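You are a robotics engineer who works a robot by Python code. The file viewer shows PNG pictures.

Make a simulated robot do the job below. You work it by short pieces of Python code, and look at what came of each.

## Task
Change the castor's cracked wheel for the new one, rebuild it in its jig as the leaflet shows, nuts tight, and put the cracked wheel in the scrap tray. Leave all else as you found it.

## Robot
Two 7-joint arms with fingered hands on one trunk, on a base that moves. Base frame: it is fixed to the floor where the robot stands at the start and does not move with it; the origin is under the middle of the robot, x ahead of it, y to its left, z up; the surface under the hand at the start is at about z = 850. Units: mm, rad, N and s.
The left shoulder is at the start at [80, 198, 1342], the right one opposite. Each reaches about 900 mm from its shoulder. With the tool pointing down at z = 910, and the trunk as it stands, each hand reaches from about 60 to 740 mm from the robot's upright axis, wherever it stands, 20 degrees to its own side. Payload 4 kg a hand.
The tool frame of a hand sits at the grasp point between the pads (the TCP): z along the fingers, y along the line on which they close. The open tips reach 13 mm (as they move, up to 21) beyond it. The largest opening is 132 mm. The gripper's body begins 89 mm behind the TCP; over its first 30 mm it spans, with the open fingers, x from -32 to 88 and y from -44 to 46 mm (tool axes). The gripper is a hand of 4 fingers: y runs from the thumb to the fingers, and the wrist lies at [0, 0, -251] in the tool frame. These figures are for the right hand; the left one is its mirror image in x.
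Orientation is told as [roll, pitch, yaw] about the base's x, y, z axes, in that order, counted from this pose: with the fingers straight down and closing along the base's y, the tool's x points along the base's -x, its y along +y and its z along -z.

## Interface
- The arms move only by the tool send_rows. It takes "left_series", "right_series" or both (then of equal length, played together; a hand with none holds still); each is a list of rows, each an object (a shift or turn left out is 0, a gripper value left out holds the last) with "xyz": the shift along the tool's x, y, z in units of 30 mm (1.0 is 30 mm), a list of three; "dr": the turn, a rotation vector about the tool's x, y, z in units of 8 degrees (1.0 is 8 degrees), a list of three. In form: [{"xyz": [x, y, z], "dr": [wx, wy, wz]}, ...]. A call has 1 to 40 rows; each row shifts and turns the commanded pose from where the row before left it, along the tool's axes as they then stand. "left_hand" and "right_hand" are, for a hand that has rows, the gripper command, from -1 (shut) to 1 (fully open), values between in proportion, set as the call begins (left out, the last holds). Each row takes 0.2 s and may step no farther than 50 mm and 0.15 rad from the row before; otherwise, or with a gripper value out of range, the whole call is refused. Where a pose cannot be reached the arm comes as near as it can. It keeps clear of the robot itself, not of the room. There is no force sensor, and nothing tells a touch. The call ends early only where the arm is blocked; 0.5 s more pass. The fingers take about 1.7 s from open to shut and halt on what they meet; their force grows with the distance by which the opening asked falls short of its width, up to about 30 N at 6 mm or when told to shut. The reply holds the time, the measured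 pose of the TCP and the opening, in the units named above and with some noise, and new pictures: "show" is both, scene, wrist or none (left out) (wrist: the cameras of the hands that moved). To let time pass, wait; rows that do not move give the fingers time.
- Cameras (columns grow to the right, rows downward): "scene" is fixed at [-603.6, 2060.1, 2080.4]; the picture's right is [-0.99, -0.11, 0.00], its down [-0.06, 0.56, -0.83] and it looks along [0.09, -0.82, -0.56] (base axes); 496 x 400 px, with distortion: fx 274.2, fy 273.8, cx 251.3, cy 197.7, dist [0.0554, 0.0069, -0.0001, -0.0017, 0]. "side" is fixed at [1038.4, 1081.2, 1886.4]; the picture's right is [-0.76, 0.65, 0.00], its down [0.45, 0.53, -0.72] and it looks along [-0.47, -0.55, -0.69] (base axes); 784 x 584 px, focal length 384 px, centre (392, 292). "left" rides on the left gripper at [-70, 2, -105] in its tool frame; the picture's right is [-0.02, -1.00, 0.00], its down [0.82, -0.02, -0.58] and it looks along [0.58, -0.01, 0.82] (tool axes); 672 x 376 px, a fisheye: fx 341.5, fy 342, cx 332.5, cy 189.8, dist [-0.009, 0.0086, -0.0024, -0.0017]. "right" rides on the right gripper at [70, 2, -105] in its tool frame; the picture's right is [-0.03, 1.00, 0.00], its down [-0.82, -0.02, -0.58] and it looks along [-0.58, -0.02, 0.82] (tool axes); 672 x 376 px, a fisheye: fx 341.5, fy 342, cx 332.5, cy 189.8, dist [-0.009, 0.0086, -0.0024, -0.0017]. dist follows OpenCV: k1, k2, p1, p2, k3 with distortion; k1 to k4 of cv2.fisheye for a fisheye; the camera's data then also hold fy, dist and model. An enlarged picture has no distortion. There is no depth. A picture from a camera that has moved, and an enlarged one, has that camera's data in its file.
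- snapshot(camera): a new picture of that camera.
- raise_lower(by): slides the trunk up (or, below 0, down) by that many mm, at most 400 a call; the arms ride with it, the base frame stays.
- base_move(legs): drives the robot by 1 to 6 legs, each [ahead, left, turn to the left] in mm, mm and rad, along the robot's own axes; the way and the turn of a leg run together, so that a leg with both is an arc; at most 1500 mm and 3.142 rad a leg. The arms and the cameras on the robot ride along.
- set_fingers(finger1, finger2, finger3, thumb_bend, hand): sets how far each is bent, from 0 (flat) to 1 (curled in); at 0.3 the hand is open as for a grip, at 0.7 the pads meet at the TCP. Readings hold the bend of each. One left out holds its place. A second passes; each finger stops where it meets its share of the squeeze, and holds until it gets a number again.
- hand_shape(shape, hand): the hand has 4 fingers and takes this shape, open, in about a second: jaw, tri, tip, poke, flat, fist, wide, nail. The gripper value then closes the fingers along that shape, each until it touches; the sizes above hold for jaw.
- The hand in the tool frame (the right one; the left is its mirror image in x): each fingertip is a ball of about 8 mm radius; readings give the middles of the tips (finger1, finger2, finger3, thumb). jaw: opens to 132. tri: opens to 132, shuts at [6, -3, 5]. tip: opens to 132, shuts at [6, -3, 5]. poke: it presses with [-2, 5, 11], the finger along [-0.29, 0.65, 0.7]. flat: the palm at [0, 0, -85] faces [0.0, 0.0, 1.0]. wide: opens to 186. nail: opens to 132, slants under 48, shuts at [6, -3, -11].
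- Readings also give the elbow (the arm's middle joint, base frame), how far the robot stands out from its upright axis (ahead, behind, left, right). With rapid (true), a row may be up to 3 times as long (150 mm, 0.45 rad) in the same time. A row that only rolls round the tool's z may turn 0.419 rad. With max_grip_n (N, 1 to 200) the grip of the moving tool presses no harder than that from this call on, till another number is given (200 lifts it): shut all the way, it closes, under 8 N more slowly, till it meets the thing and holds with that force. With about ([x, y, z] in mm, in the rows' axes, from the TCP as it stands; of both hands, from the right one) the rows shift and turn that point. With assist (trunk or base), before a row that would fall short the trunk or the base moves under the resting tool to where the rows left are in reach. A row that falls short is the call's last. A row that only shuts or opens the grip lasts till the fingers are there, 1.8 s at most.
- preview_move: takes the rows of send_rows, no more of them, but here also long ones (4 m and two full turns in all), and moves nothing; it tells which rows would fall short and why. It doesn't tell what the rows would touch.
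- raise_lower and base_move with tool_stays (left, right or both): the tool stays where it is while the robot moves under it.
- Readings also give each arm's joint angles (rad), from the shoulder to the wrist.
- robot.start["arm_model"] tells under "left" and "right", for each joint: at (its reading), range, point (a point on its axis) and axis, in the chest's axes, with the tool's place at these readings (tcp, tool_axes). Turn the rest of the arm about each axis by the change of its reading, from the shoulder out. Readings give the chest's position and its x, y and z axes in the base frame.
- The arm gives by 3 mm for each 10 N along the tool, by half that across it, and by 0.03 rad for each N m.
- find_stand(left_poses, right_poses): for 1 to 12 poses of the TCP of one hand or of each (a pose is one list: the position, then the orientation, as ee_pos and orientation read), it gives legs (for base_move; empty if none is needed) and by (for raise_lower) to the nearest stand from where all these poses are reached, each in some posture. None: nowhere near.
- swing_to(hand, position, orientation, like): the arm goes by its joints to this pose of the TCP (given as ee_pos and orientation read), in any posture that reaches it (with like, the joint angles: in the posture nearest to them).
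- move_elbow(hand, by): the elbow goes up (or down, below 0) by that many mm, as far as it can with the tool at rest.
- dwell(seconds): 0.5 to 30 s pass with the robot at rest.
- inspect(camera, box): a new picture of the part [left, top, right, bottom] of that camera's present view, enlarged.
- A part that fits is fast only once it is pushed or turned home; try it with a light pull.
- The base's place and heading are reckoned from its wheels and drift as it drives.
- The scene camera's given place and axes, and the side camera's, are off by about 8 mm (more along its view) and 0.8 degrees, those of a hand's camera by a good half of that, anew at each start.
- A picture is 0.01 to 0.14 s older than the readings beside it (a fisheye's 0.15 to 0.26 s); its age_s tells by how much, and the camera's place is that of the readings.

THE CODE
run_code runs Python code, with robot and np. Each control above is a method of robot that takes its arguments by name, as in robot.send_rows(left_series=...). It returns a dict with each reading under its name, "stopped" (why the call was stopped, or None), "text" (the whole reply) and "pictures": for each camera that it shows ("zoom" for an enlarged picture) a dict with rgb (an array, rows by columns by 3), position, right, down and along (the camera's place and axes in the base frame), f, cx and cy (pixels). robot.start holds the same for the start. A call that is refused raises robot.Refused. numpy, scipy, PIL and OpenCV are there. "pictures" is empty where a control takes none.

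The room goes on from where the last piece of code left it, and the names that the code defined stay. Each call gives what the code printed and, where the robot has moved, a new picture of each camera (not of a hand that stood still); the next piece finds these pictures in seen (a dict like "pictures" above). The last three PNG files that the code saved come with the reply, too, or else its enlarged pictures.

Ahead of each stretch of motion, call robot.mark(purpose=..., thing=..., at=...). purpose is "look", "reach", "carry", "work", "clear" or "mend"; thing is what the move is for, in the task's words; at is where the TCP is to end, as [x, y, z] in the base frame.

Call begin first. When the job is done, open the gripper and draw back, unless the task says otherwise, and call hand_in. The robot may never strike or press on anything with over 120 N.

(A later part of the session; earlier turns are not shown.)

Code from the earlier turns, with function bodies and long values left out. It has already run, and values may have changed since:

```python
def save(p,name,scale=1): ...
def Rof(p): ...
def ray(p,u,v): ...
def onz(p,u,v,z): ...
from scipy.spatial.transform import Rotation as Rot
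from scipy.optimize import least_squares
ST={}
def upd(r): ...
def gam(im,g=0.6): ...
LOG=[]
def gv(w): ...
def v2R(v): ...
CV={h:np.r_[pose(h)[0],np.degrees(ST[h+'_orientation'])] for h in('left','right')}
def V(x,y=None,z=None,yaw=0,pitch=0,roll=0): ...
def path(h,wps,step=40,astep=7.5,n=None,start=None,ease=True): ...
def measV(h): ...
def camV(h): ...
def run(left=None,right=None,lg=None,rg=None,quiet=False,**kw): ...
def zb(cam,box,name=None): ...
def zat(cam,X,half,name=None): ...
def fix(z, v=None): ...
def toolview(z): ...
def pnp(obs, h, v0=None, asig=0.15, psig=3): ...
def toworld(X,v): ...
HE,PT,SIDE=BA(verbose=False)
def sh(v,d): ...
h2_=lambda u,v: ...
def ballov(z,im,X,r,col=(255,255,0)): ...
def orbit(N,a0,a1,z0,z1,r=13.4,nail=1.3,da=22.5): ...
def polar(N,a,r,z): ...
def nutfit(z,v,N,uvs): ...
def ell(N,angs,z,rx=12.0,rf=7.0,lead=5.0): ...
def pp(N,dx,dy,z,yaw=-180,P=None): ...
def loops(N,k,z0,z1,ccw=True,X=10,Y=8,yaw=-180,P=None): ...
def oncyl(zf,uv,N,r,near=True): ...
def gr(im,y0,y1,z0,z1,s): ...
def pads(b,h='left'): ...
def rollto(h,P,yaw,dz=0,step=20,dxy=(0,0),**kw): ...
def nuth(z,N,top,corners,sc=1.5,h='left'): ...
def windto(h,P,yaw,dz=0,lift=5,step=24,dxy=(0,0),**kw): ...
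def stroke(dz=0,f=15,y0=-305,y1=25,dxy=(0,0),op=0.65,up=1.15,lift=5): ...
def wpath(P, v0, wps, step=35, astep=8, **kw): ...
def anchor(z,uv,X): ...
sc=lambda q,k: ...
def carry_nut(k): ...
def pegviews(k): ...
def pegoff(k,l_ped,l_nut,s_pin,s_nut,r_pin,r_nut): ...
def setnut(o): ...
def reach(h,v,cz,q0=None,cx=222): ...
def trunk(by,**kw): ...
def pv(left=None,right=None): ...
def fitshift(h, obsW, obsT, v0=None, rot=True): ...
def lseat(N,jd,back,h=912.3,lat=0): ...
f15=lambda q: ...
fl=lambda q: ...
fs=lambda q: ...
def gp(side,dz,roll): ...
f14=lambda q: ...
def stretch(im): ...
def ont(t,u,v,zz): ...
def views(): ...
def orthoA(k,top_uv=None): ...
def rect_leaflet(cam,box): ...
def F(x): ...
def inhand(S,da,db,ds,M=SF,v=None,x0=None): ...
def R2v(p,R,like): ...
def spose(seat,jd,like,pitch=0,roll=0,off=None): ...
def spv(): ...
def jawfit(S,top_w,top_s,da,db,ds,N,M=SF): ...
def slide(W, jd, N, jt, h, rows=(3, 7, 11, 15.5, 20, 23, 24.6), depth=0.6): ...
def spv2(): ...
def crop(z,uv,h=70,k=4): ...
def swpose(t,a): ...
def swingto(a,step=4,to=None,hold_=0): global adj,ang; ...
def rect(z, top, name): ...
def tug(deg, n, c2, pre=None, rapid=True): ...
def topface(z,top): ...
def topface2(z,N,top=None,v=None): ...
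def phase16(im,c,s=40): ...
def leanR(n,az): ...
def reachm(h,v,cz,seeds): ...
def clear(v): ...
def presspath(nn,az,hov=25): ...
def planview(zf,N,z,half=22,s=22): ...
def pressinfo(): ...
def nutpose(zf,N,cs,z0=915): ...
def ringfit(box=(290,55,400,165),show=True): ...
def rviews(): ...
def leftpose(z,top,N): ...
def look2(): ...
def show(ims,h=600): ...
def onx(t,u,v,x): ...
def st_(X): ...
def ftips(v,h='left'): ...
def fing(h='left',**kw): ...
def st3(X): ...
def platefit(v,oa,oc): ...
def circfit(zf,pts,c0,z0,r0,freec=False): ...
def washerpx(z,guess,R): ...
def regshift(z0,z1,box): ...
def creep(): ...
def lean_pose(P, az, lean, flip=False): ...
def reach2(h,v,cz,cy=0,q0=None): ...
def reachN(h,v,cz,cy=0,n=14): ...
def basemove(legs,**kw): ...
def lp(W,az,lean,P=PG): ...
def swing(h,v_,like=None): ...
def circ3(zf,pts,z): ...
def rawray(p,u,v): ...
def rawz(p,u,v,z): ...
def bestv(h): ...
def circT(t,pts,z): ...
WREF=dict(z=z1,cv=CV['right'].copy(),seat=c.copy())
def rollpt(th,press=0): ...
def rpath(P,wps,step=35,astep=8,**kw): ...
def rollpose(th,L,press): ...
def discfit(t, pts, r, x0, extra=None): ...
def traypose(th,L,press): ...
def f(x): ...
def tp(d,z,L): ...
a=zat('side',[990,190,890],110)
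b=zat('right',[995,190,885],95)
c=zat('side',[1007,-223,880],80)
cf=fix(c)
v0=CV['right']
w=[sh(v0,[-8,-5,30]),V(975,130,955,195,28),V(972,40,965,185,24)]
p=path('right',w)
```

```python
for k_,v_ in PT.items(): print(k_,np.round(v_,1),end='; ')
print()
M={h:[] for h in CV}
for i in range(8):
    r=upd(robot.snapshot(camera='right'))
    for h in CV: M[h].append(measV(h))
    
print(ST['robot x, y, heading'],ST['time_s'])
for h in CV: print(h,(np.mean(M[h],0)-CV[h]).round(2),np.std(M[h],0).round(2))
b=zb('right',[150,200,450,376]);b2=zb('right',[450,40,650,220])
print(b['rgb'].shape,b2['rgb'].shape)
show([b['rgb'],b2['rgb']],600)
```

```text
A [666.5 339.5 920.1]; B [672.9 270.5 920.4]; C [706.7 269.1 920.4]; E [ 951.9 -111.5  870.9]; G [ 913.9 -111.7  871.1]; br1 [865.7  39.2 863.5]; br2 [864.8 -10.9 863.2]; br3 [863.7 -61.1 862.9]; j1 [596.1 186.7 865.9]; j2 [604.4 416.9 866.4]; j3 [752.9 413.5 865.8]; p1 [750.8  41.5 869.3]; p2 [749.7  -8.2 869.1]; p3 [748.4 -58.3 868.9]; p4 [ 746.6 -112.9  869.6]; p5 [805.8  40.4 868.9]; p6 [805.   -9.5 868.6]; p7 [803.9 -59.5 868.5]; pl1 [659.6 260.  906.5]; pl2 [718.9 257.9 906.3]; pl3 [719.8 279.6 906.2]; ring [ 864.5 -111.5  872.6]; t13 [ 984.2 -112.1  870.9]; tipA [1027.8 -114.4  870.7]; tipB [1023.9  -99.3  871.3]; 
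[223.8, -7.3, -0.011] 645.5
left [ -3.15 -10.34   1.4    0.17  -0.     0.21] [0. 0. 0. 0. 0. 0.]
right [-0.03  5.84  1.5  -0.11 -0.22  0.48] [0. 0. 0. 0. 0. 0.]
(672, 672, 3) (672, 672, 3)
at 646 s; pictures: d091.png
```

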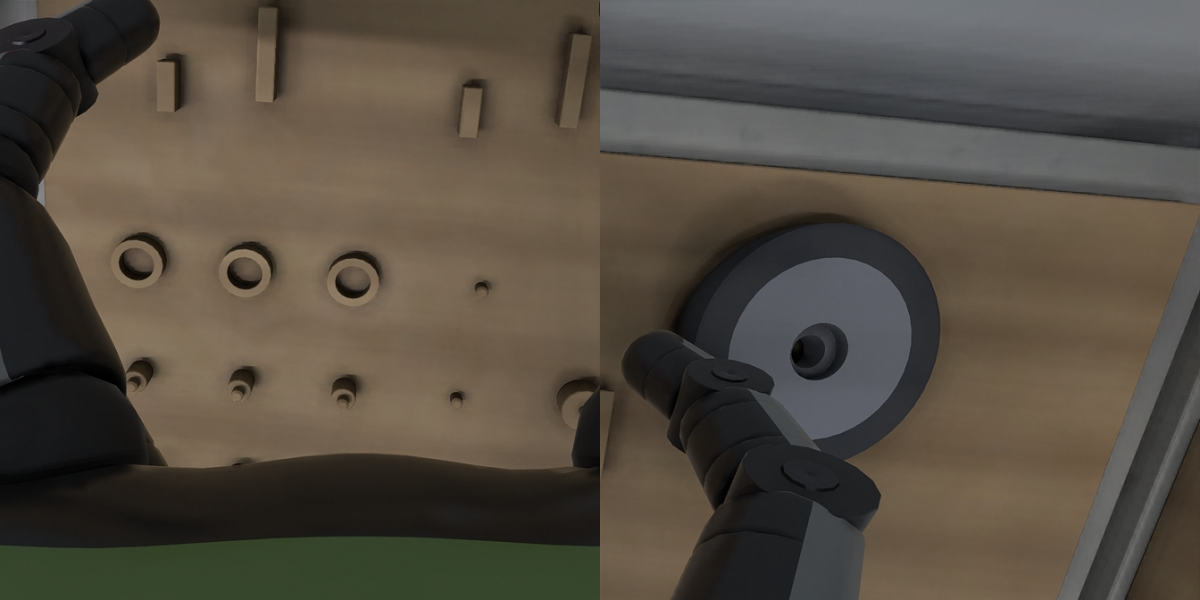

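```python
s_=672/600
def S(d,s=1.12,ox=0): return {k:((u-ox)*s,v*s) for k,(u,v) in d.items()}
x=pnp([(b,S({'br1':(137.5,263),'br2':(244.5,272),'br3':(353,280),'p5':(132,388),'p6':(237,397),'p7':(343,403)}))],'right',v0=np.r_[measV('right')[:3],(measV('right')[3:]+camV('right')[3:])/2],psig=6,asig=0.25)
print('meas',measV('right').round(1),'cam',camV('right').round(1))
bf=fix(b2,x)
pts=[((u-600)*s_,v*s_) for u,v in [(730,355),(750,305),(795,268),(840,257),(885,272),(911,325),(900,380),(860,425),(820,439)]]
for zz in (884,885,886): print(zz,circ3(bf,pts,zz))
```

```text
pnp [970.66 -65.48 967.73  -0.23  25.12 184.6 ] d [-2.27  6.97  2.73 -0.23  1.12  0.23] res 0.69
meas [972.9 -66.6 966.5  -0.1  23.8 184.8] cam [973.9 -66.7 965.7  -0.1  23.8 184.9]
884 (array([1004.06, -229.36]), np.float64(36.14))
885 (array([1004.01, -228.62]), np.float64(35.97))
886 (array([1003.96, -227.87]), np.float64(35.8))
at 646 s; pictures: none, as the robot has not moved
```

```python
CV['right'][:2]=[972.9,-66.6];CV['right'][5]=184.7
CV['left'][:2]=[653.6,637.0]
b1=fix(b,x)
for n_,q in dict(stubA0=(580,34),stubA1=(567,127),stubB0=(470,86),stubB1=(468,137),ringpin=(480,291)).items(): print(n_,onz(b1,q[0]*1.12,q[1]*1.12,866).round(1))
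for q in [(588,487),(757,404)]: print(onz(cf,*q,866).round(1))
for L in (18,19,20,21): print(L,pv(right=path('right',[lp([1006,-225,915],-2,L+3,[0,0,5]),lp([1006,-225,873],-2,L,[0,0,5])])))
```

```text
stubA0 [ 982.5 -150.   866. ]
stubA1 [ 942.6 -149.3  866. ]
stubB0 [ 958.  -106.2  866. ]
stubB1 [ 935.7 -107.3  866. ]
ringpin [ 863.9 -119.1  866. ]
[ 984.8 -151.1  866. ]
[ 945.  -152.3  866. ]
every row is in reach
18 True
every row is in reach
19 True
every row is in reach
20 True
every row is in reach
21 True
at 646 s; pictures: scene, side
```

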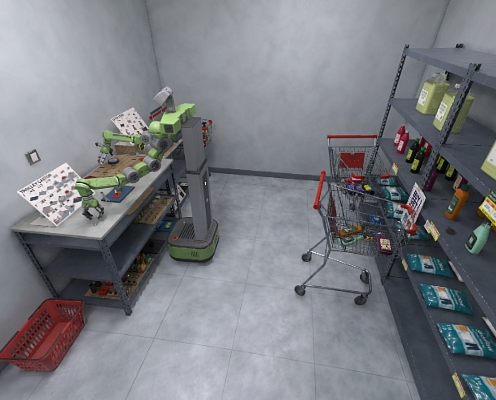

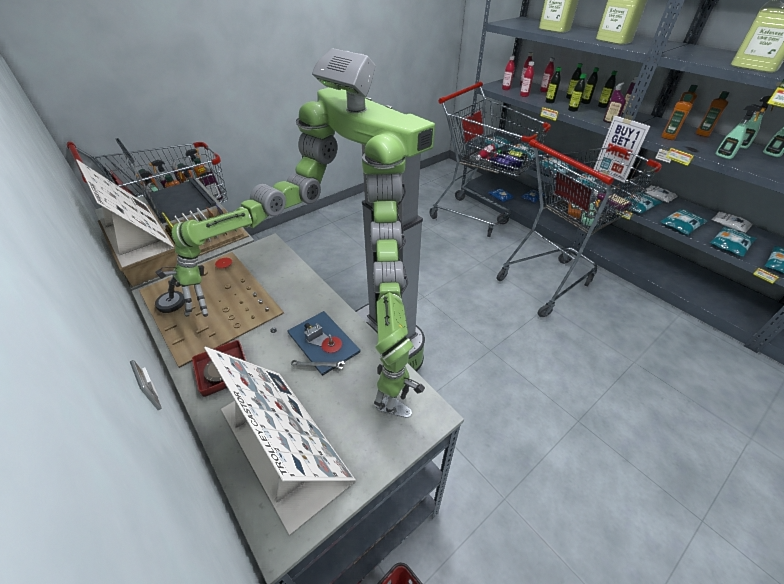

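```python
PW=np.array([0,0,5.])
NW=np.array([1006,-225,872.5])
w=[lp(NW+[-10,45,62],-3,21.5,PW),lp(NW+[-2,0,33],-8,19.5,PW)]
p=path('right',w,step=32)
if pv(right=p) and pv(right=p+[lp(NW,-8,18.5,PW)]):
    robot.mark(purpose='reach',thing='new wheel',at=[float(x) for x in lp(NW,-8,18.5,PW)[:3]])
    run(right=p+[p[-1]],rg=gv(122))
    print(ST['right_fingertips'])
    b=zat('right',NW+[0,0,12],62);a=zat('side',NW,90)
    show([gam(b['rgb']),gam(a['rgb'])],672)
```

```text
every row is in reach
every row is in reach
647.9 r cmd [1002.3 -224.8  910.2    0.    19.5  172. ] err [ 2.45 -0.43 -0.21 -0.11 -0.08  0.35] camerr [ 2.31  0.25  0.07 -0.12 -0.04  0.25] w 121.8 q [0.016, 1.004, 0.38, 0.164, 0.374, -1.431, 2.103] chestz 1278.6
[[17.8, 69.2, 5.7], [-17.6, 69.2, 5.2], [-18.3, -70.4, 4.7], [18.3, -69.1, 4.1]]
at 648 s; pictures: scene, right, side, d092.png
```

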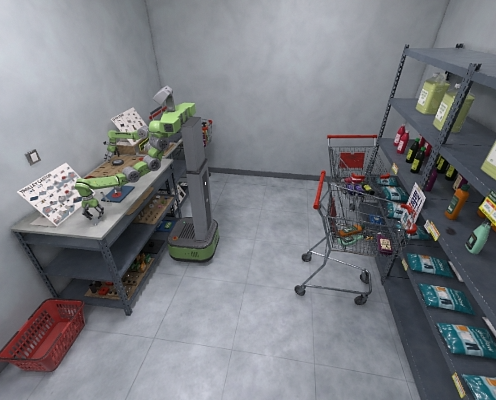

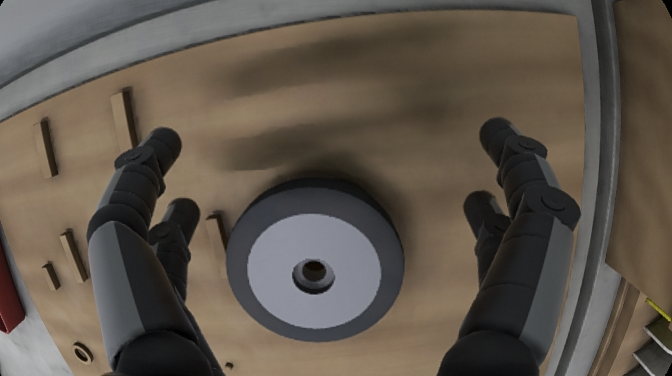

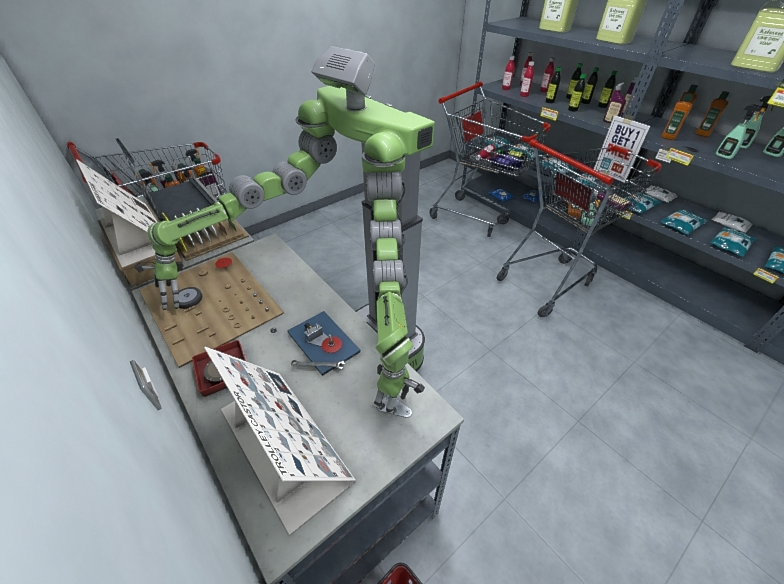

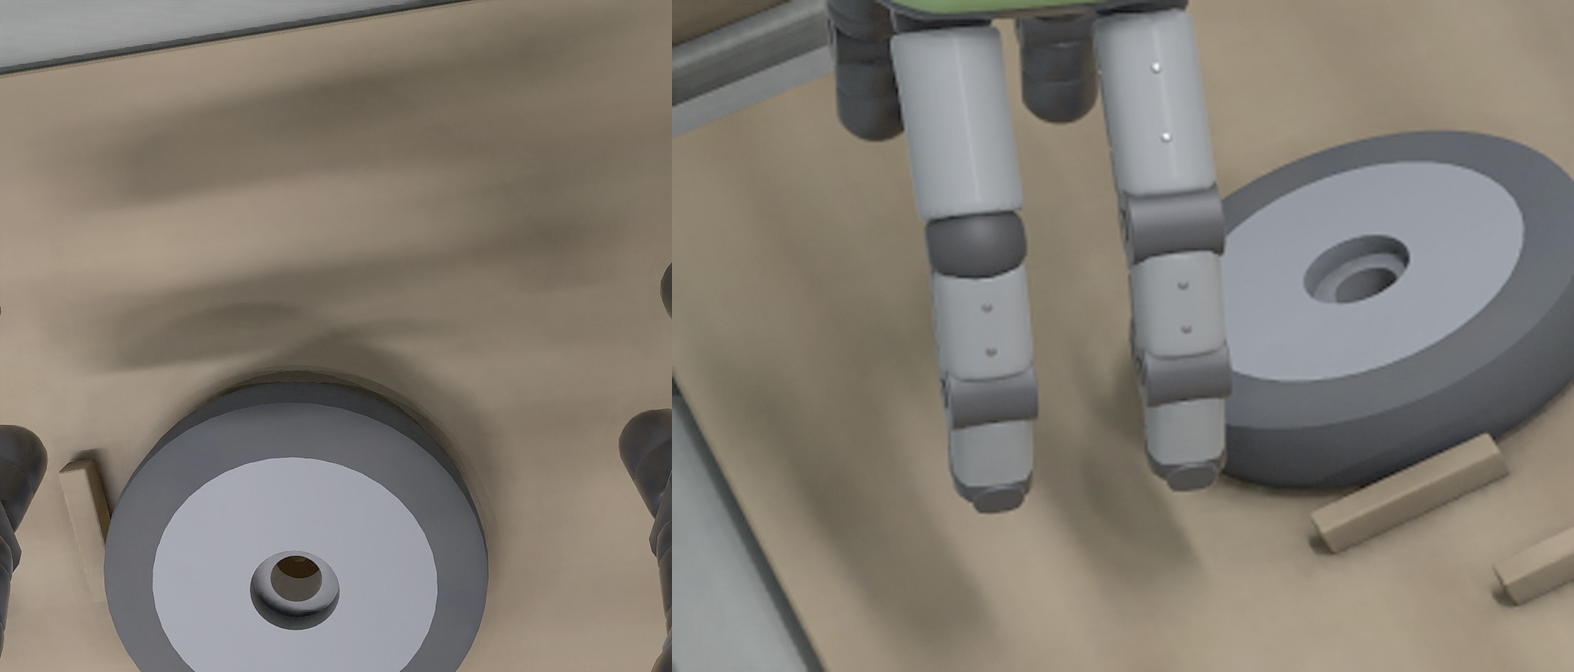

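```python
print(LOG[-1][:600])
bf=fix(b);af=fix(a);s2=584/672
hub=[(153,580),(437,585),(295,457),(200,492),(390,495),(178,658),(413,660)]
rec=[(250,590),(340,590),(295,551),(295,630)]
hs=[((u-672)*s2,v*s2) for u,v in [(1523,232),(1500,183),(1420,162),(1310,182),(1228,235),(1290,380),(1400,358),(1490,300)]]
for zz in (883,884,885,886,887): print(zz,circ3(bf,hub,zz),circ3(bf,rec,zz),circ3(af,hs,zz))
for q in [(1312,514),(1488,434)]: print(onz(af,(q[0]-672)*s2,q[1]*s2,866).round(1))
print(onz(bf,75,466,866).round(1),onz(bf,100,600,866).round(1))
c2=zat('side',[930,-180,870],190)
show([gam(c2['rgb'])],700)
```

```text
time_s: 647.9
left_ee_pos: [653.2, 636.6, 887.8]
left_orientation: [0.003, 0.012, 1.88]
left_grip_width: 37.3
left_shape: fingers
left_bend: [0.59, 0.57, 0.57, 0.58]
left_fingertips: [[-17.9, 25.8, 5.2], [18.2, 30.8, 5.6], [18.1, -29.2, 6.1], [-19.2, -26.0, 5.1]]
left_joint angles: [0.913, 0.579, 0.578, 0.656, 0.846, -2.29, -2.902]
left_elbow: [460.9, 399.7, 1101.5]
right_ee_pos: [1004.8, -225.2, 910.0]
right_orientation: [-0.002, 0.339, 3.008]
right_grip_width: 121.8
right_shape: jaw
right_bend: [0.33, 0.33, 0.33, 0.33]
right_fingertips: [[17.8, 69.2, 5.7], [-17.6, 69.2, 5.2], [-18.3, -70.4, 
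883 (array([ 946.79, -206.25]), np.float64(36.02)) (array([ 947.42, -206.42]), np.float64(11.31)) (array([ 948.97, -204.86]), np.float64(36.01))
884 (array([ 947.37, -206.42]), np.float64(35.79)) (array([ 947.99, -206.59]), np.float64(11.23)) (array([ 949.06, -203.58]), np.float64(35.97))
885 (array([ 947.95, -206.59]), np.float64(35.56)) (array([ 948.57, -206.76]), np.float64(11.16)) (array([ 949.15, -202.3 ]), np.float64(35.94))
886 (array([ 948.53, -206.76]), np.float64(35.34)) (array([ 949.15, -206.93]), np.float64(11.09)) (array([ 949.24, -201.02]), np.float64(35.9))
887 (array([ 949.12, -206.93]), np.float64(35.11)) (array([ 949.73, -207.09]), np.float64(11.02)) (array([ 949.33, -199.73]), np.float64(35.86))
[ 983.6 -153.4  866. ]
[ 944.4 -152.5  866. ]
[ 983.5 -152.3  866. ] [ 943.3 -148.8  866. ]
at 648 s; pictures: d093.png
```

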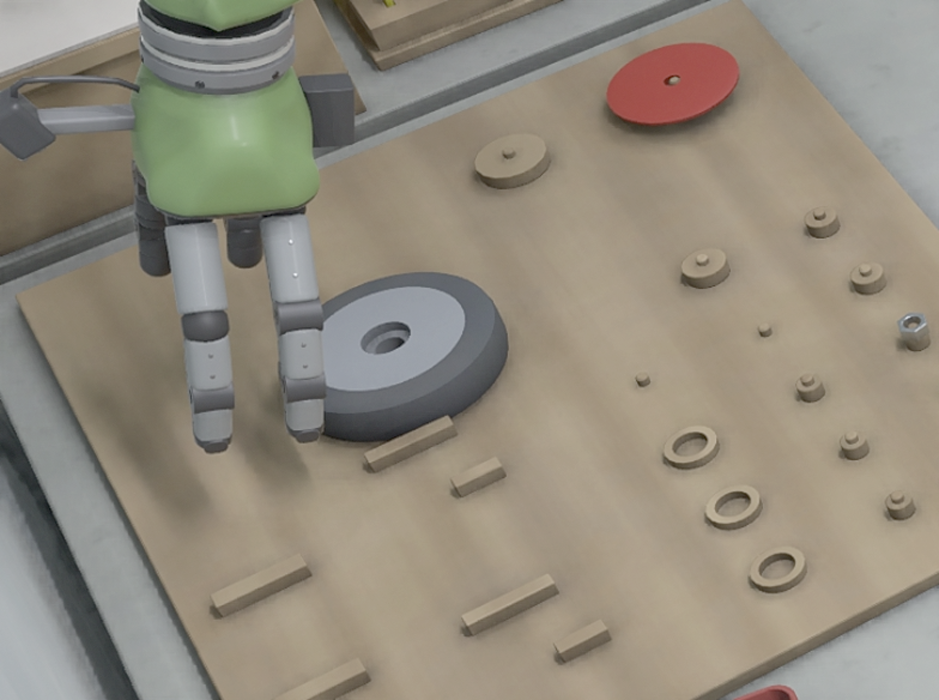

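```python
NW=np.array([947.0,-206.3,871.3])
w=[lp(NW+[25,-8,42],16,16,PW),lp(NW+[0,0,33],40,12,PW)]
p=path('right',w,step=30,astep=9.5)
if pv(right=p+[lp(NW,40,12,PW)]):
    robot.mark(purpose='reach',thing='new wheel',at=[float(x) for x in lp(NW,40,12,PW)[:3]])
    run(right=p+[p[-1]])
    b=zat('right',NW+[0,0,12],66);a=zat('side',NW,90)
    show([gam(b['rgb']),gam(a['rgb'])],672)
for cz in (1275,1240,1200,1160): print(cz,[(L,reach2('right',lp([666,339,903],82,L,[0,0,-5]),cz,-7)[0]) for L in (0,3,6,9,12)])
```

```text
every row is in reach
649.7 r cmd [ 946.2 -207.   909.2    0.    12.   220. ] err [ 1.3   1.77  1.51 -0.23 -0.03  0.6 ] camerr [ 0.98  1.63  0.78 -0.29 -0.02  0.56] w 121.8 q [0.059, 0.878, 0.576, 0.14, 0.684, -1.737, 1.325] chestz 1278.6
1275 [(0, np.float64(15.8)), (3, np.float64(7.1)), (6, np.float64(0.0)), (9, np.float64(0.0)), (12, np.float64(0.0))]
1240 [(0, np.float64(11.4)), (3, np.float64(2.6)), (6, np.float64(0.0)), (9, np.float64(0.0)), (12, np.float64(0.0))]
1200 [(0, np.float64(8.0)), (3, np.float64(0.0)), (6, np.float64(0.0)), (9, np.float64(0.0)), (12, np.float64(0.0))]
1160 [(0, np.float64(6.6)), (3, np.float64(0.0)), (6, np.float64(0.0)), (9, np.float64(0.0)), (12, np.float64(0.0))]
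at 650 s; pictures: scene, right, side, d094.png
```

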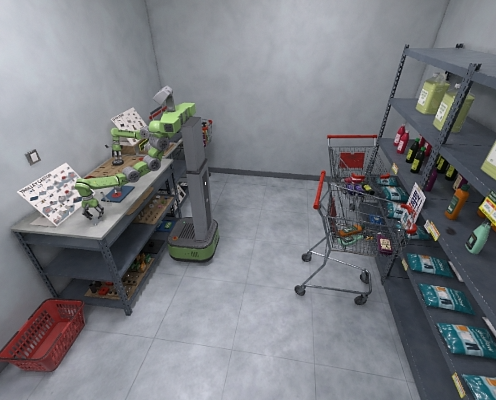

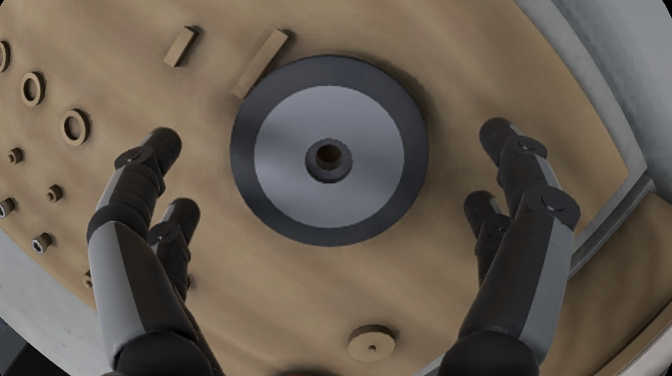

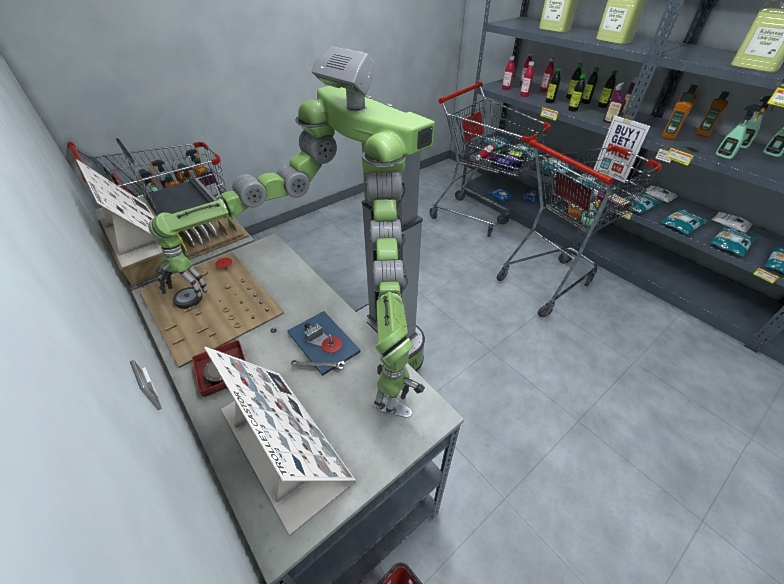

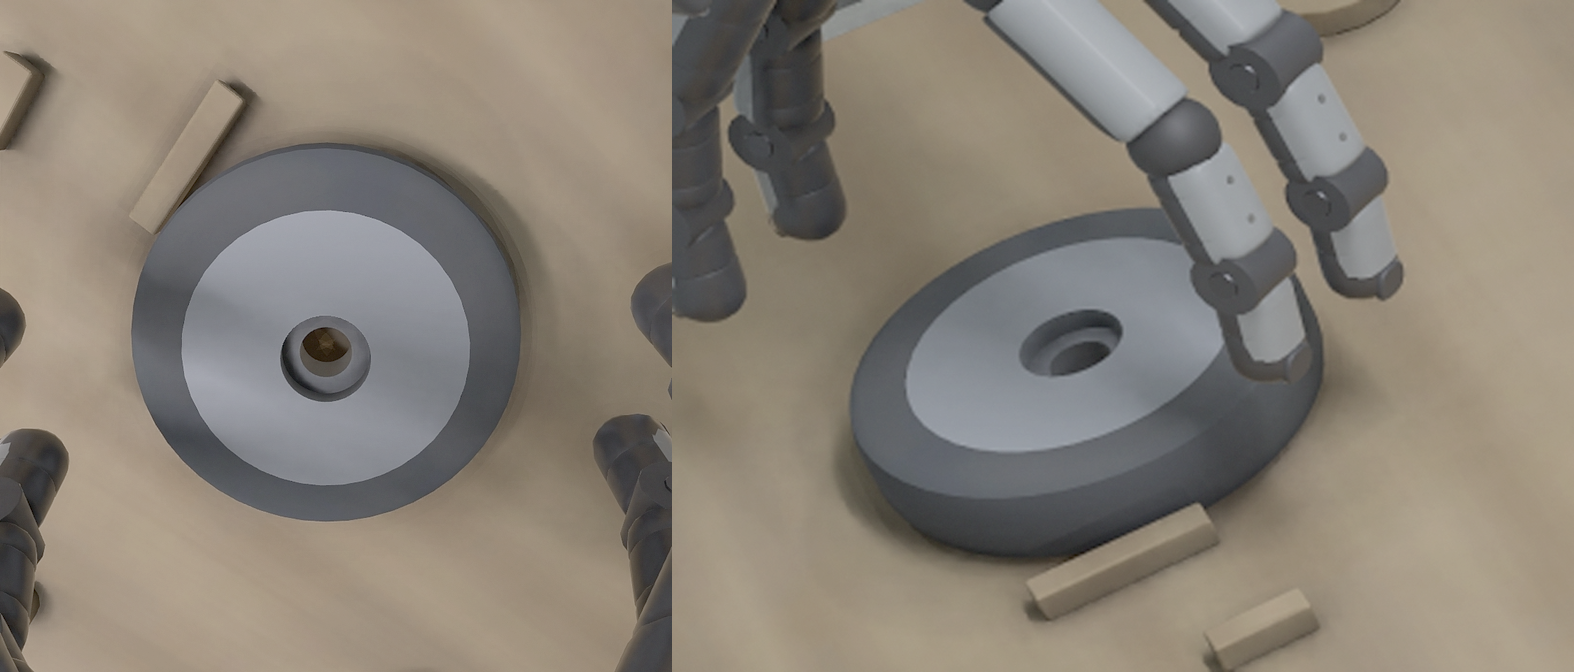

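```python
bf=fix(b,CV['right'])
hub=[(182,347),(470,345),(325,210),(325,485),(222,250),(428,250),(222,442),(428,442)]
rec=[(280,358),(371,358),(325,316),(325,402)]
for zz in (881,882,883,884,885): print(zz,circ3(bf,hub,zz),circ3(bf,rec,zz))
print(onz(bf,130,216,866),onz(bf,150,233,866))
```

```text
881 (array([ 945.57, -206.63]), np.float64(35.84)) (array([ 945.36, -206.85]), np.float64(11.34))
882 (array([ 945.85, -206.43]), np.float64(35.6)) (array([ 945.63, -206.64]), np.float64(11.27))
883 (array([ 946.13, -206.23]), np.float64(35.37)) (array([ 945.91, -206.44]), np.float64(11.2))
884 (array([ 946.41, -206.03]), np.float64(35.13)) (array([ 946.19, -206.24]), np.float64(11.12))
885 (array([ 946.68, -205.83]), np.float64(34.9)) (array([ 946.47, -206.04]), np.float64(11.05))
[ 940.57 -147.88  866.  ] [ 940.15 -154.03  866.  ]
at 650 s; pictures: none, as the robot has not moved
```

```python
NW=np.array([945.7,-206.6,870.0])
g_=lp(NW,40,12,PW)
robot.mark(purpose='reach',thing='new wheel',at=[float(x) for x in g_[:3]])
run(right=path('right',[g_],step=14),rg=gv(116))
run(right=[g_]*4,rg=-1)
print(ST['right_fingertips'],ST['right_grip_width'])
b0=zat('right',NW+[0,0,12],66)
robot.mark(purpose='carry',thing='new wheel',at=[666.,339.,950.])
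run(right=[sh(g_,[0,-.5,6]),sh(g_,[-1,0,18]),sh(g_,[-4,4,34]),sh(g_,[-6,6,40]),sh(g_,[-6,6,40])])
print(ST['right_fingertips'],ST['right_grip_width'])
b=zat('right',toworld([0,0,-6],CV['right']),66);a=zat('side',NW+[0,0,40],90)
show([gam(b0['rgb']),gam(b['rgb']),gam(a['rgb'])],550)
```

```text
651.0 r cmd [ 944.9 -207.3  874.9    0.    12.   220. ] err [ 1.4   0.97  0.91 -0.11 -0.03  0.54] camerr [ 1.44  0.71  0.02 -0.2  -0.08  0.44] w 113.2 q [0.059, 0.862, 0.452, 0.262, 0.672, -1.712, 1.312] chestz 1274.9
653.4 r cmd [ 944.9 -207.3  874.9    0.    12.   220. ] err [-0.5   0.27  1.81  0.06 -0.03  0.48] camerr [ 1.72  0.55  2.08 -0.03 -0.16  0.46] w 83.7 q [0.059, 0.864, 0.456, 0.26, 0.672, -1.716, 1.316] chestz 1274.9
[[17.6, 51.9, 4.8], [-18.3, 49.9, 5.2], [-18.9, -51.5, 5.4], [18.5, -51.2, 5.2]] 83.7
654.6 r cmd [ 938.9 -201.3  914.9    0.    12.   220. ] err [ 2.3   1.47 -0.39 -0.23 -0.03  0.48] camerr [ 2.43  0.58 -0.35 -0.23  0.01  0.42] w 83.5 q [0.051, 0.796, 0.632, 0.241, 0.726, -1.833, 1.391] chestz 1274.9
[[17.6, 51.9, 4.8], [-18.3, 49.9, 5.2], [-18.9, -51.5, 5.4], [18.5, -51.2, 5.2]] 83.5
at 655 s; pictures: scene, right, side, d095.png
```

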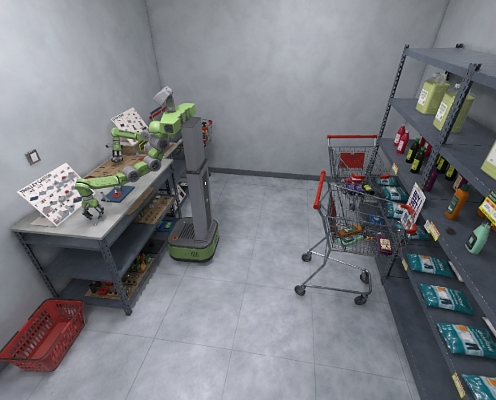

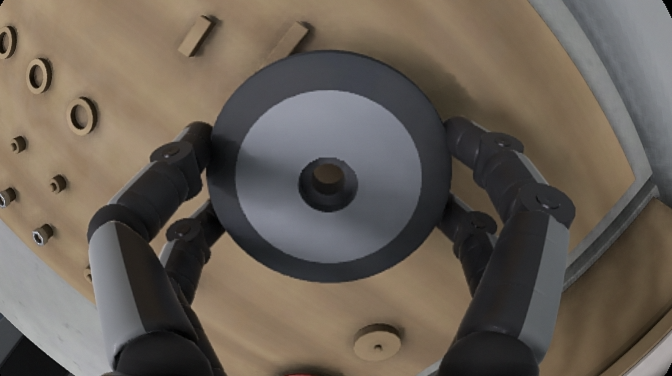

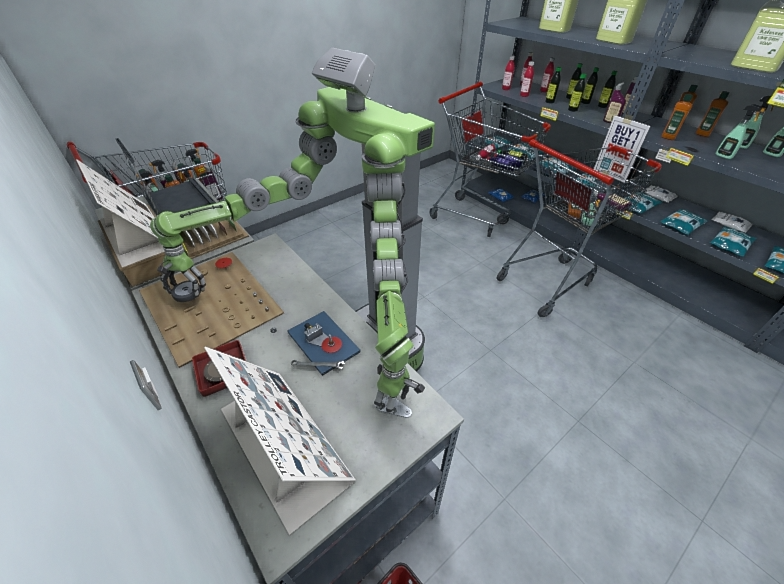

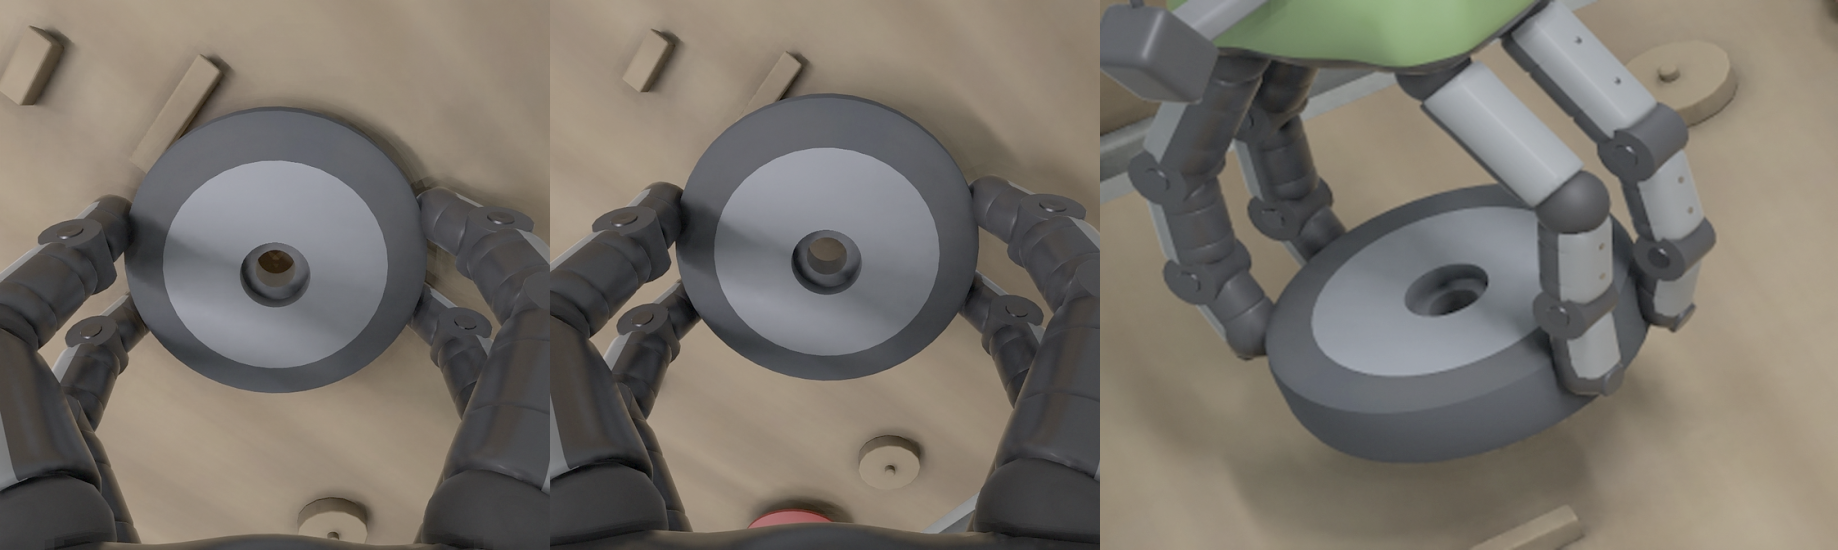

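```python
import cv2
def edgefit(z,c0,n0,r,thr=None,span=2.5,N=72,sign=0):
    # sample radial profiles round a circle guess in the view's frame, give edge pixels
    g_=cv2.GaussianBlur(z['rgb'].astype(np.float32).mean(2),(0,0),0.8);n0=np.asarray(n0,float);e1=np.cross(n0,[0.3,1,0.1]);e1/=np.linalg.norm(e1);e2=np.cross(n0,e1);out=[]
    rr=np.linspace(r-span,r+span,61)
    for t in np.linspace(0,2*np.pi,N,endpoint=False):
        X=np.asarray(c0)+np.outer(rr,np.cos(t)*e1+np.sin(t)*e2);q=(X-z['position'])@Rof(z).T
        u=z['cx']+z['f']*q[:,0]/q[:,2];v=z['cy']+z['f']*q[:,1]/q[:,2]
        if u.min()<1 or v.min()<1 or u.max()>g_.shape[1]-2 or v.max()>g_.shape[0]-2: continue
        pr=cv2.remap(g_,u[None].astype(np.float32),v[None].astype(np.float32),cv2.INTER_LINEAR)[0];d=np.gradient(pr);d=np.abs(d) if sign==0 else d*sign;i=int(np.argmax(d[2:-2]))+2
        if thr is None or d[i]>thr: out.append((u[i],v[i]))
    return out
def discfit2(t,sets,x0):
    def f(x):
        n=Rot.from_rotvec([x[3],x[4],0]).apply([0,0,1.]);E=[]
        for ps,rr,o in sets:
            c=x[:3]+n*o
            for q in ps:
                d=ray(t,*q);X=t['position']+d*((c-t['position'])@n)/(d@n);E.append(np.linalg.norm(X-c)-rr)
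        return E
    s=least_squares(f,x0,loss='soft_l1',f_scale=0.1);return s.x[:3].round(2),Rot.from_rotvec([s.x[3],s.x[4],0]).apply([0,0,1.]).round(4),np.median(np.abs(s.fun)).round(2)
t=toolview(b);s_=672/550
c0,n0,e=discfit(t,[((u-550)*s_,v*s_) for u,v in [(714,252),(939,248),(827,148),(827,355),(746,178),(907,176),(746,322),(908,320)]],35.75,[3,0,-6,0,-.2],extra=[([((u-550)*s_,v*s_) for u,v in [(791,262),(862,262),(826,230),(826,295)]],11.25)]);print(c0,n0,e)
for z_ in (b0,b):
    t=toolview(z_)
    h_=edgefit(t,c0,n0,35.75,sign=-1);r_=edgefit(t,c0,n0,11.25,span=1.5,sign=1)
    c1,n1,e=discfit2(t,[(h_,35.75,0),(r_,11.25,0)],np.r_[c0,0,-.2]);print(c1,n1,e,'world n',(v2R(CV['right'])@n1).round(4),toworld(c1,CV['right']))
print(WREF.keys())
```

```text
[ 3.27 -0.26 -5.8 ] [-0.18 -0.03  0.98] 0.47
[ 3.19 -0.39 -5.95] [-0.2   0.    0.98] 0.04 world n [ 0.01  0.   -1.  ] [ 940.1  -199.76  921.37]
[ 3.26 -0.52 -5.86] [-0.2   0.    0.98] 0.05 world n [ 0.01  0.   -1.  ] [ 940.08 -199.6   921.3 ]
dict_keys(['z', 'cv', 'seat'])
at 655 s; pictures: none, as the robot has not moved
```

```python
WH=np.array([3.25,-0.45,-5.9])
def wp_(x,y,z,az,L=11.7): return np.r_[x,y,z,0,L,az+180]
p=rpath(WH,[wp_(900,-120,962,47),wp_(760,160,975,68),wp_(676,320,968,80),wp_(665.7,338.3,953,81)],step=42)
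if pv(right=p+[lp([666,339,899],81,11.7,WH)]):
    robot.mark(purpose='carry',thing='new wheel',at=[float(x) for x in lp([666,339,899.5],81,11.7,WH)[:3]])
    run(right=p+[p[-1]])
    b=zb('right',[150,0,520,376]);a=zat('side',[666,339,915],80)
    print(len(WREF['z']) if isinstance(WREF['z'],(list,tuple)) else 'one',WREF['cv'],WREF['seat'])
    show([gam(b['rgb']),gam(a['rgb'])],750)
```

```text
every row is in reach
658.4 r cmd [665.8 336.3 946.6   0.   11.7 261. ] err [-2.43 -0.47  1.84 -0.34  0.1   0.05] camerr [-2.77 -1.65  1.39 -0.51  0.06 -0.06] w 83.3 q [-0.946, 0.836, 0.731, 0.119, 0.668, -1.815, 1.669] chestz 1273.4
one [665.56 330.06 901.52   0.    12.2  262.1 ] [665.56 330.06 889.52   0.    12.2  262.1 ]
at 658 s; pictures: scene, right, side, d096.png
```

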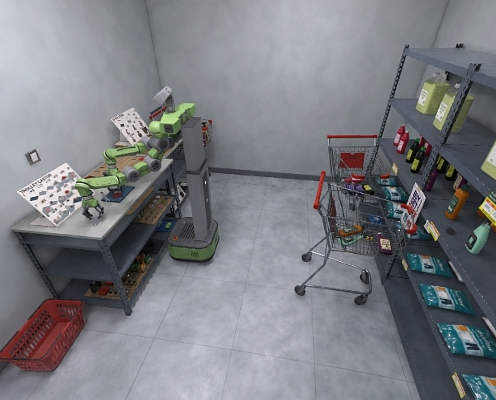

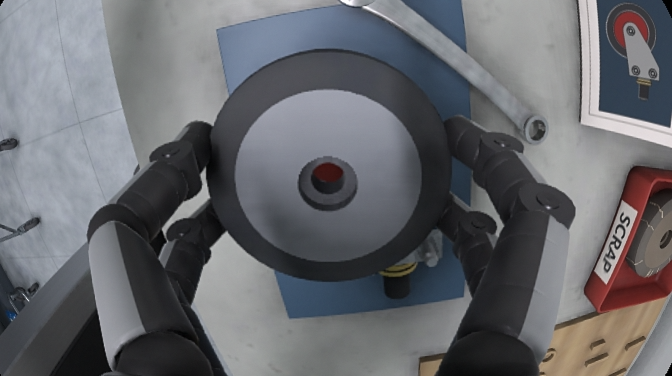

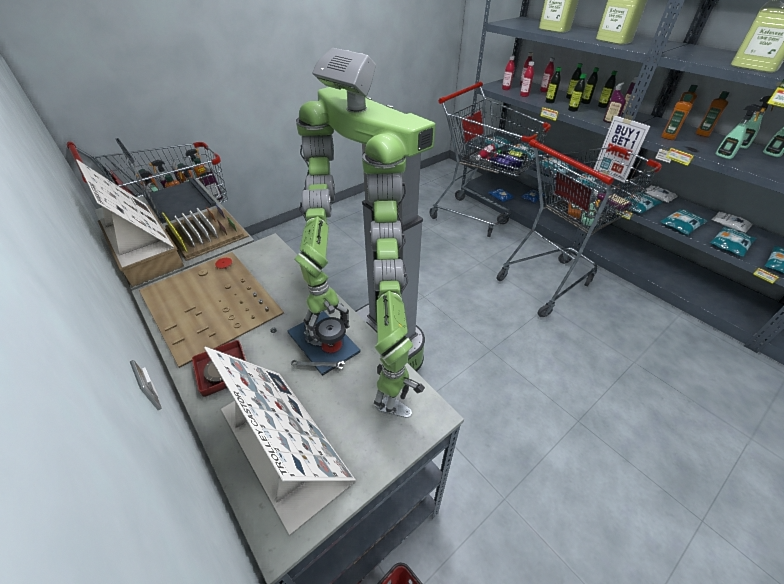

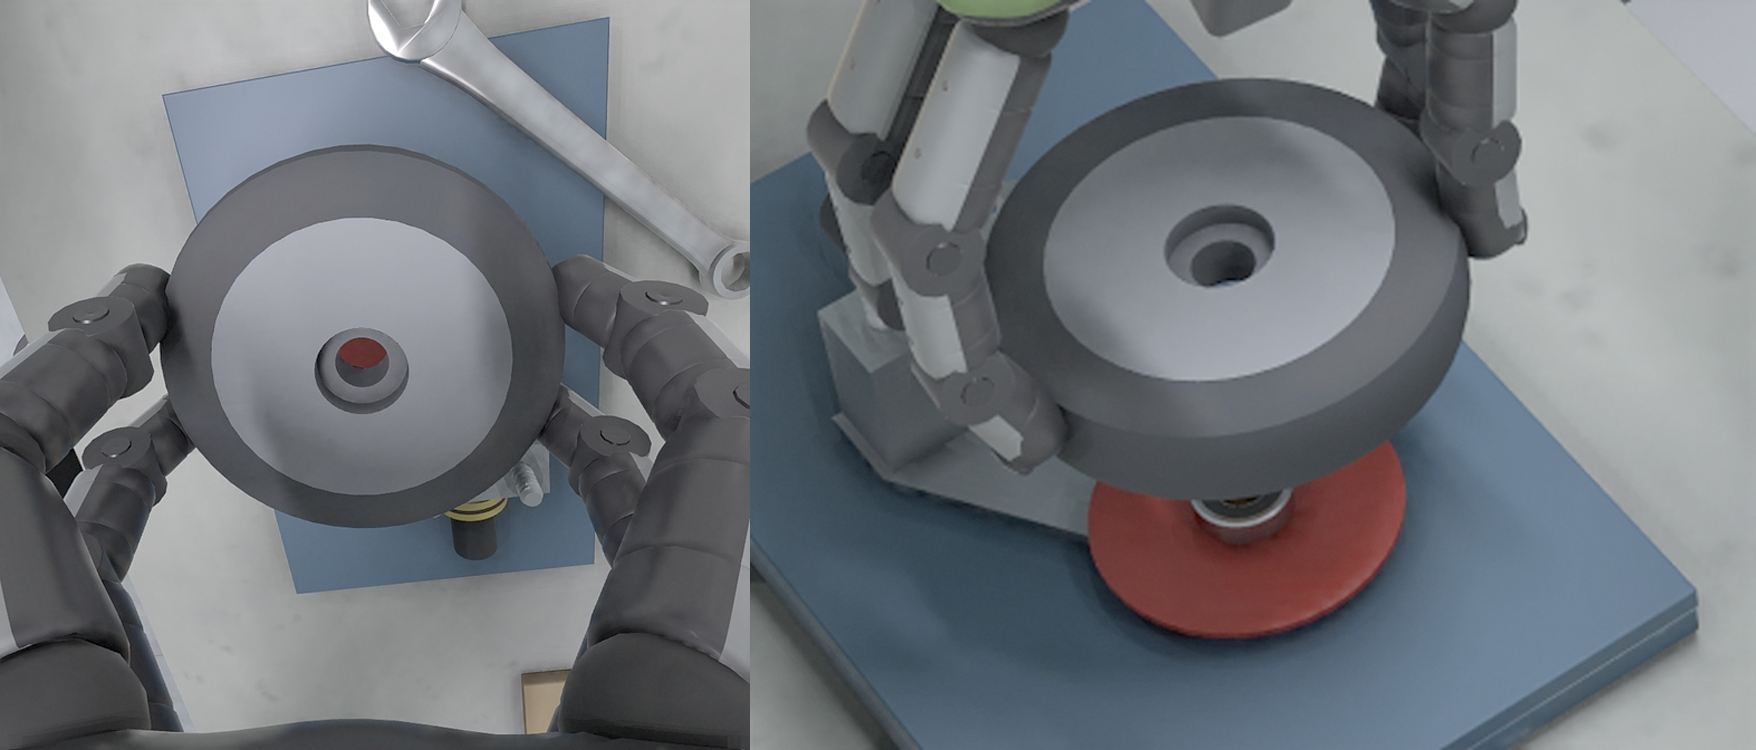

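```python
zs={n_:zat('right',PT[n_],14) for n_ in ('j1','j2','j3','C')}
show([gam(z_['rgb']) for z_ in zs.values()],448)
af=fix(a);s2=584/750
hs=[((u-750)*s2,v*s2) for u,v in [(1044,265),(1395,232),(1240,116),(1200,381),(1100,160),(1350,150),(1340,332),(1085,345)]]
for zz in (953,954,955): print(zz,circ3(af,hs,zz))
gs=[((u-750)*s2,v*s2) for u,v in [(1088,522),(1130,605),(1230,634),(1340,598),(1406,495),(1392,442)]]
for zz in (871,872,873): print(zz,circ3(af,gs,zz))
```

```text
953 (array([661.34, 337.87]), np.float64(35.92))
954 (array([661.74, 338.66]), np.float64(35.88))
955 (array([662.15, 339.46]), np.float64(35.84))
871 (array([665.38, 337.72]), np.float64(34.1))
872 (array([665.75, 338.46]), np.float64(34.07))
873 (array([666.11, 339.19]), np.float64(34.04))
at 658 s; pictures: d097.png
```

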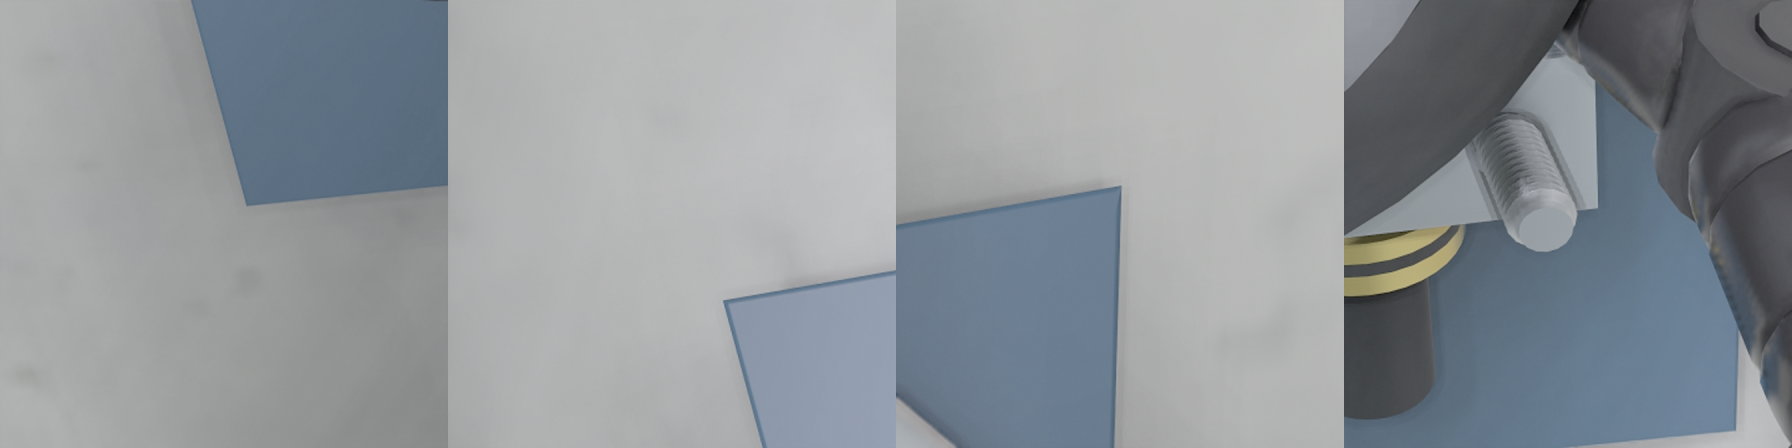

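```python
x=pnp([(zs['j1'],S({'j1':(247,206)},1.5)),(zs['j2'],S({'j2':(728,303)},1.5,448)),(zs['j3'],S({'j3':(1117,190)},1.5,896)),(zs['C'],S({'C':(1546,229)},1.5,1344))],'right',psig=5,asig=0.25)
t=toolview(zat('right',toworld(WH,CV['right']),60))
h_=edgefit(t,WH,[-.2,0,.98],35.75,sign=-1);r_=edgefit(t,WH,[-.2,0,.98],11.25,span=1.5,sign=1)
c1,n1,e=discfit2(t,[(h_,35.75,0),(r_,11.25,0)],np.r_[WH,0,-.2]);np.set_printoptions(precision=3);print(c1,n1,e,'world n',(v2R(x)@n1).round(4),toworld(c1,x),toworld(c1+26*n1,x))
```

```text
pnp [660.15 339.79 948.73   0.18  11.22 261.47] d [-5.68  3.52  2.16  0.18 -0.48  0.47] res 0.39
[ 3.53 -0.52 -5.8 ] [-0.189  0.002  0.982] 0.05 world n [ 0.006  0.004 -1.   ] [659.967 342.179 955.103] [660.128 342.292 929.103]
at 658 s; pictures: 2373_zoom.png
```

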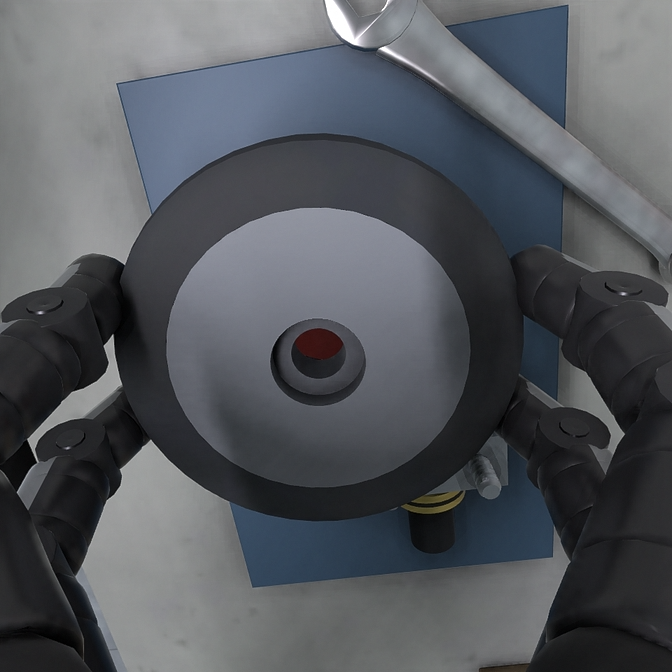

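```python
v0=CV['right'].copy()
run(right=[sh(v0,[4,-1.3,-3]),sh(v0,[5,-1.6,-9]),sh(v0,[5,-1.6,-14]),sh(v0,[5,-1.6,-14])])
WH=c1.copy();WN=n1.copy()
b=zat('right',toworld(WH,CV['right'])-[0,0,10],20);a=zat('side',[666,339,915],70)
zs={n_:zat('right',PT[n_],14) for n_ in ('j1','j2','j3','C')}
show([gam(z_['rgb']) for z_ in zs.values()],448)
show([gam(b['rgb']),gam(a['rgb'])],672)
```

```text
660.4 r cmd [670.8 334.7 932.6   0.   11.7 261. ] err [-0.23 -1.07  0.74  0.06  0.16  0.22] camerr [-0.49 -1.76  1.45 -0.07  0.09  0.14] w 83.3 q [-0.935, 0.84, 0.688, 0.133, 0.648, -1.777, 1.637] chestz 1273.4
Traceback (most recent call last):
  File "code368", line 6, in <module>
    zs={n_:zat('right',PT[n_],14) for n_ in ('j1','j2','j3','C')}
           ~~~^^^^^^^^^^^^^^^^^^^
  File "code19", line 8, in zat
    def zat(cam,X,half,name=None): return tag(_zat(cam,X,half,name),cam)
                                              ~~~~^^^^^^^^^^^^^^^^^
  File "code13", line 18, in zat
    z=zoom(cam,box,name); z['cam']=cam
  File "code2", line 3, in zoom
    r=robot.inspect(camera=cam,box=[int(round(b)) for b in box]); p=r['pictures']['zoom']
Refused: -2 is not a number from 0 to 376
at 660 s; pictures: scene, right, side, 2381_zoom.png, 2383_zoom.png, 2386_zoom.png
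```

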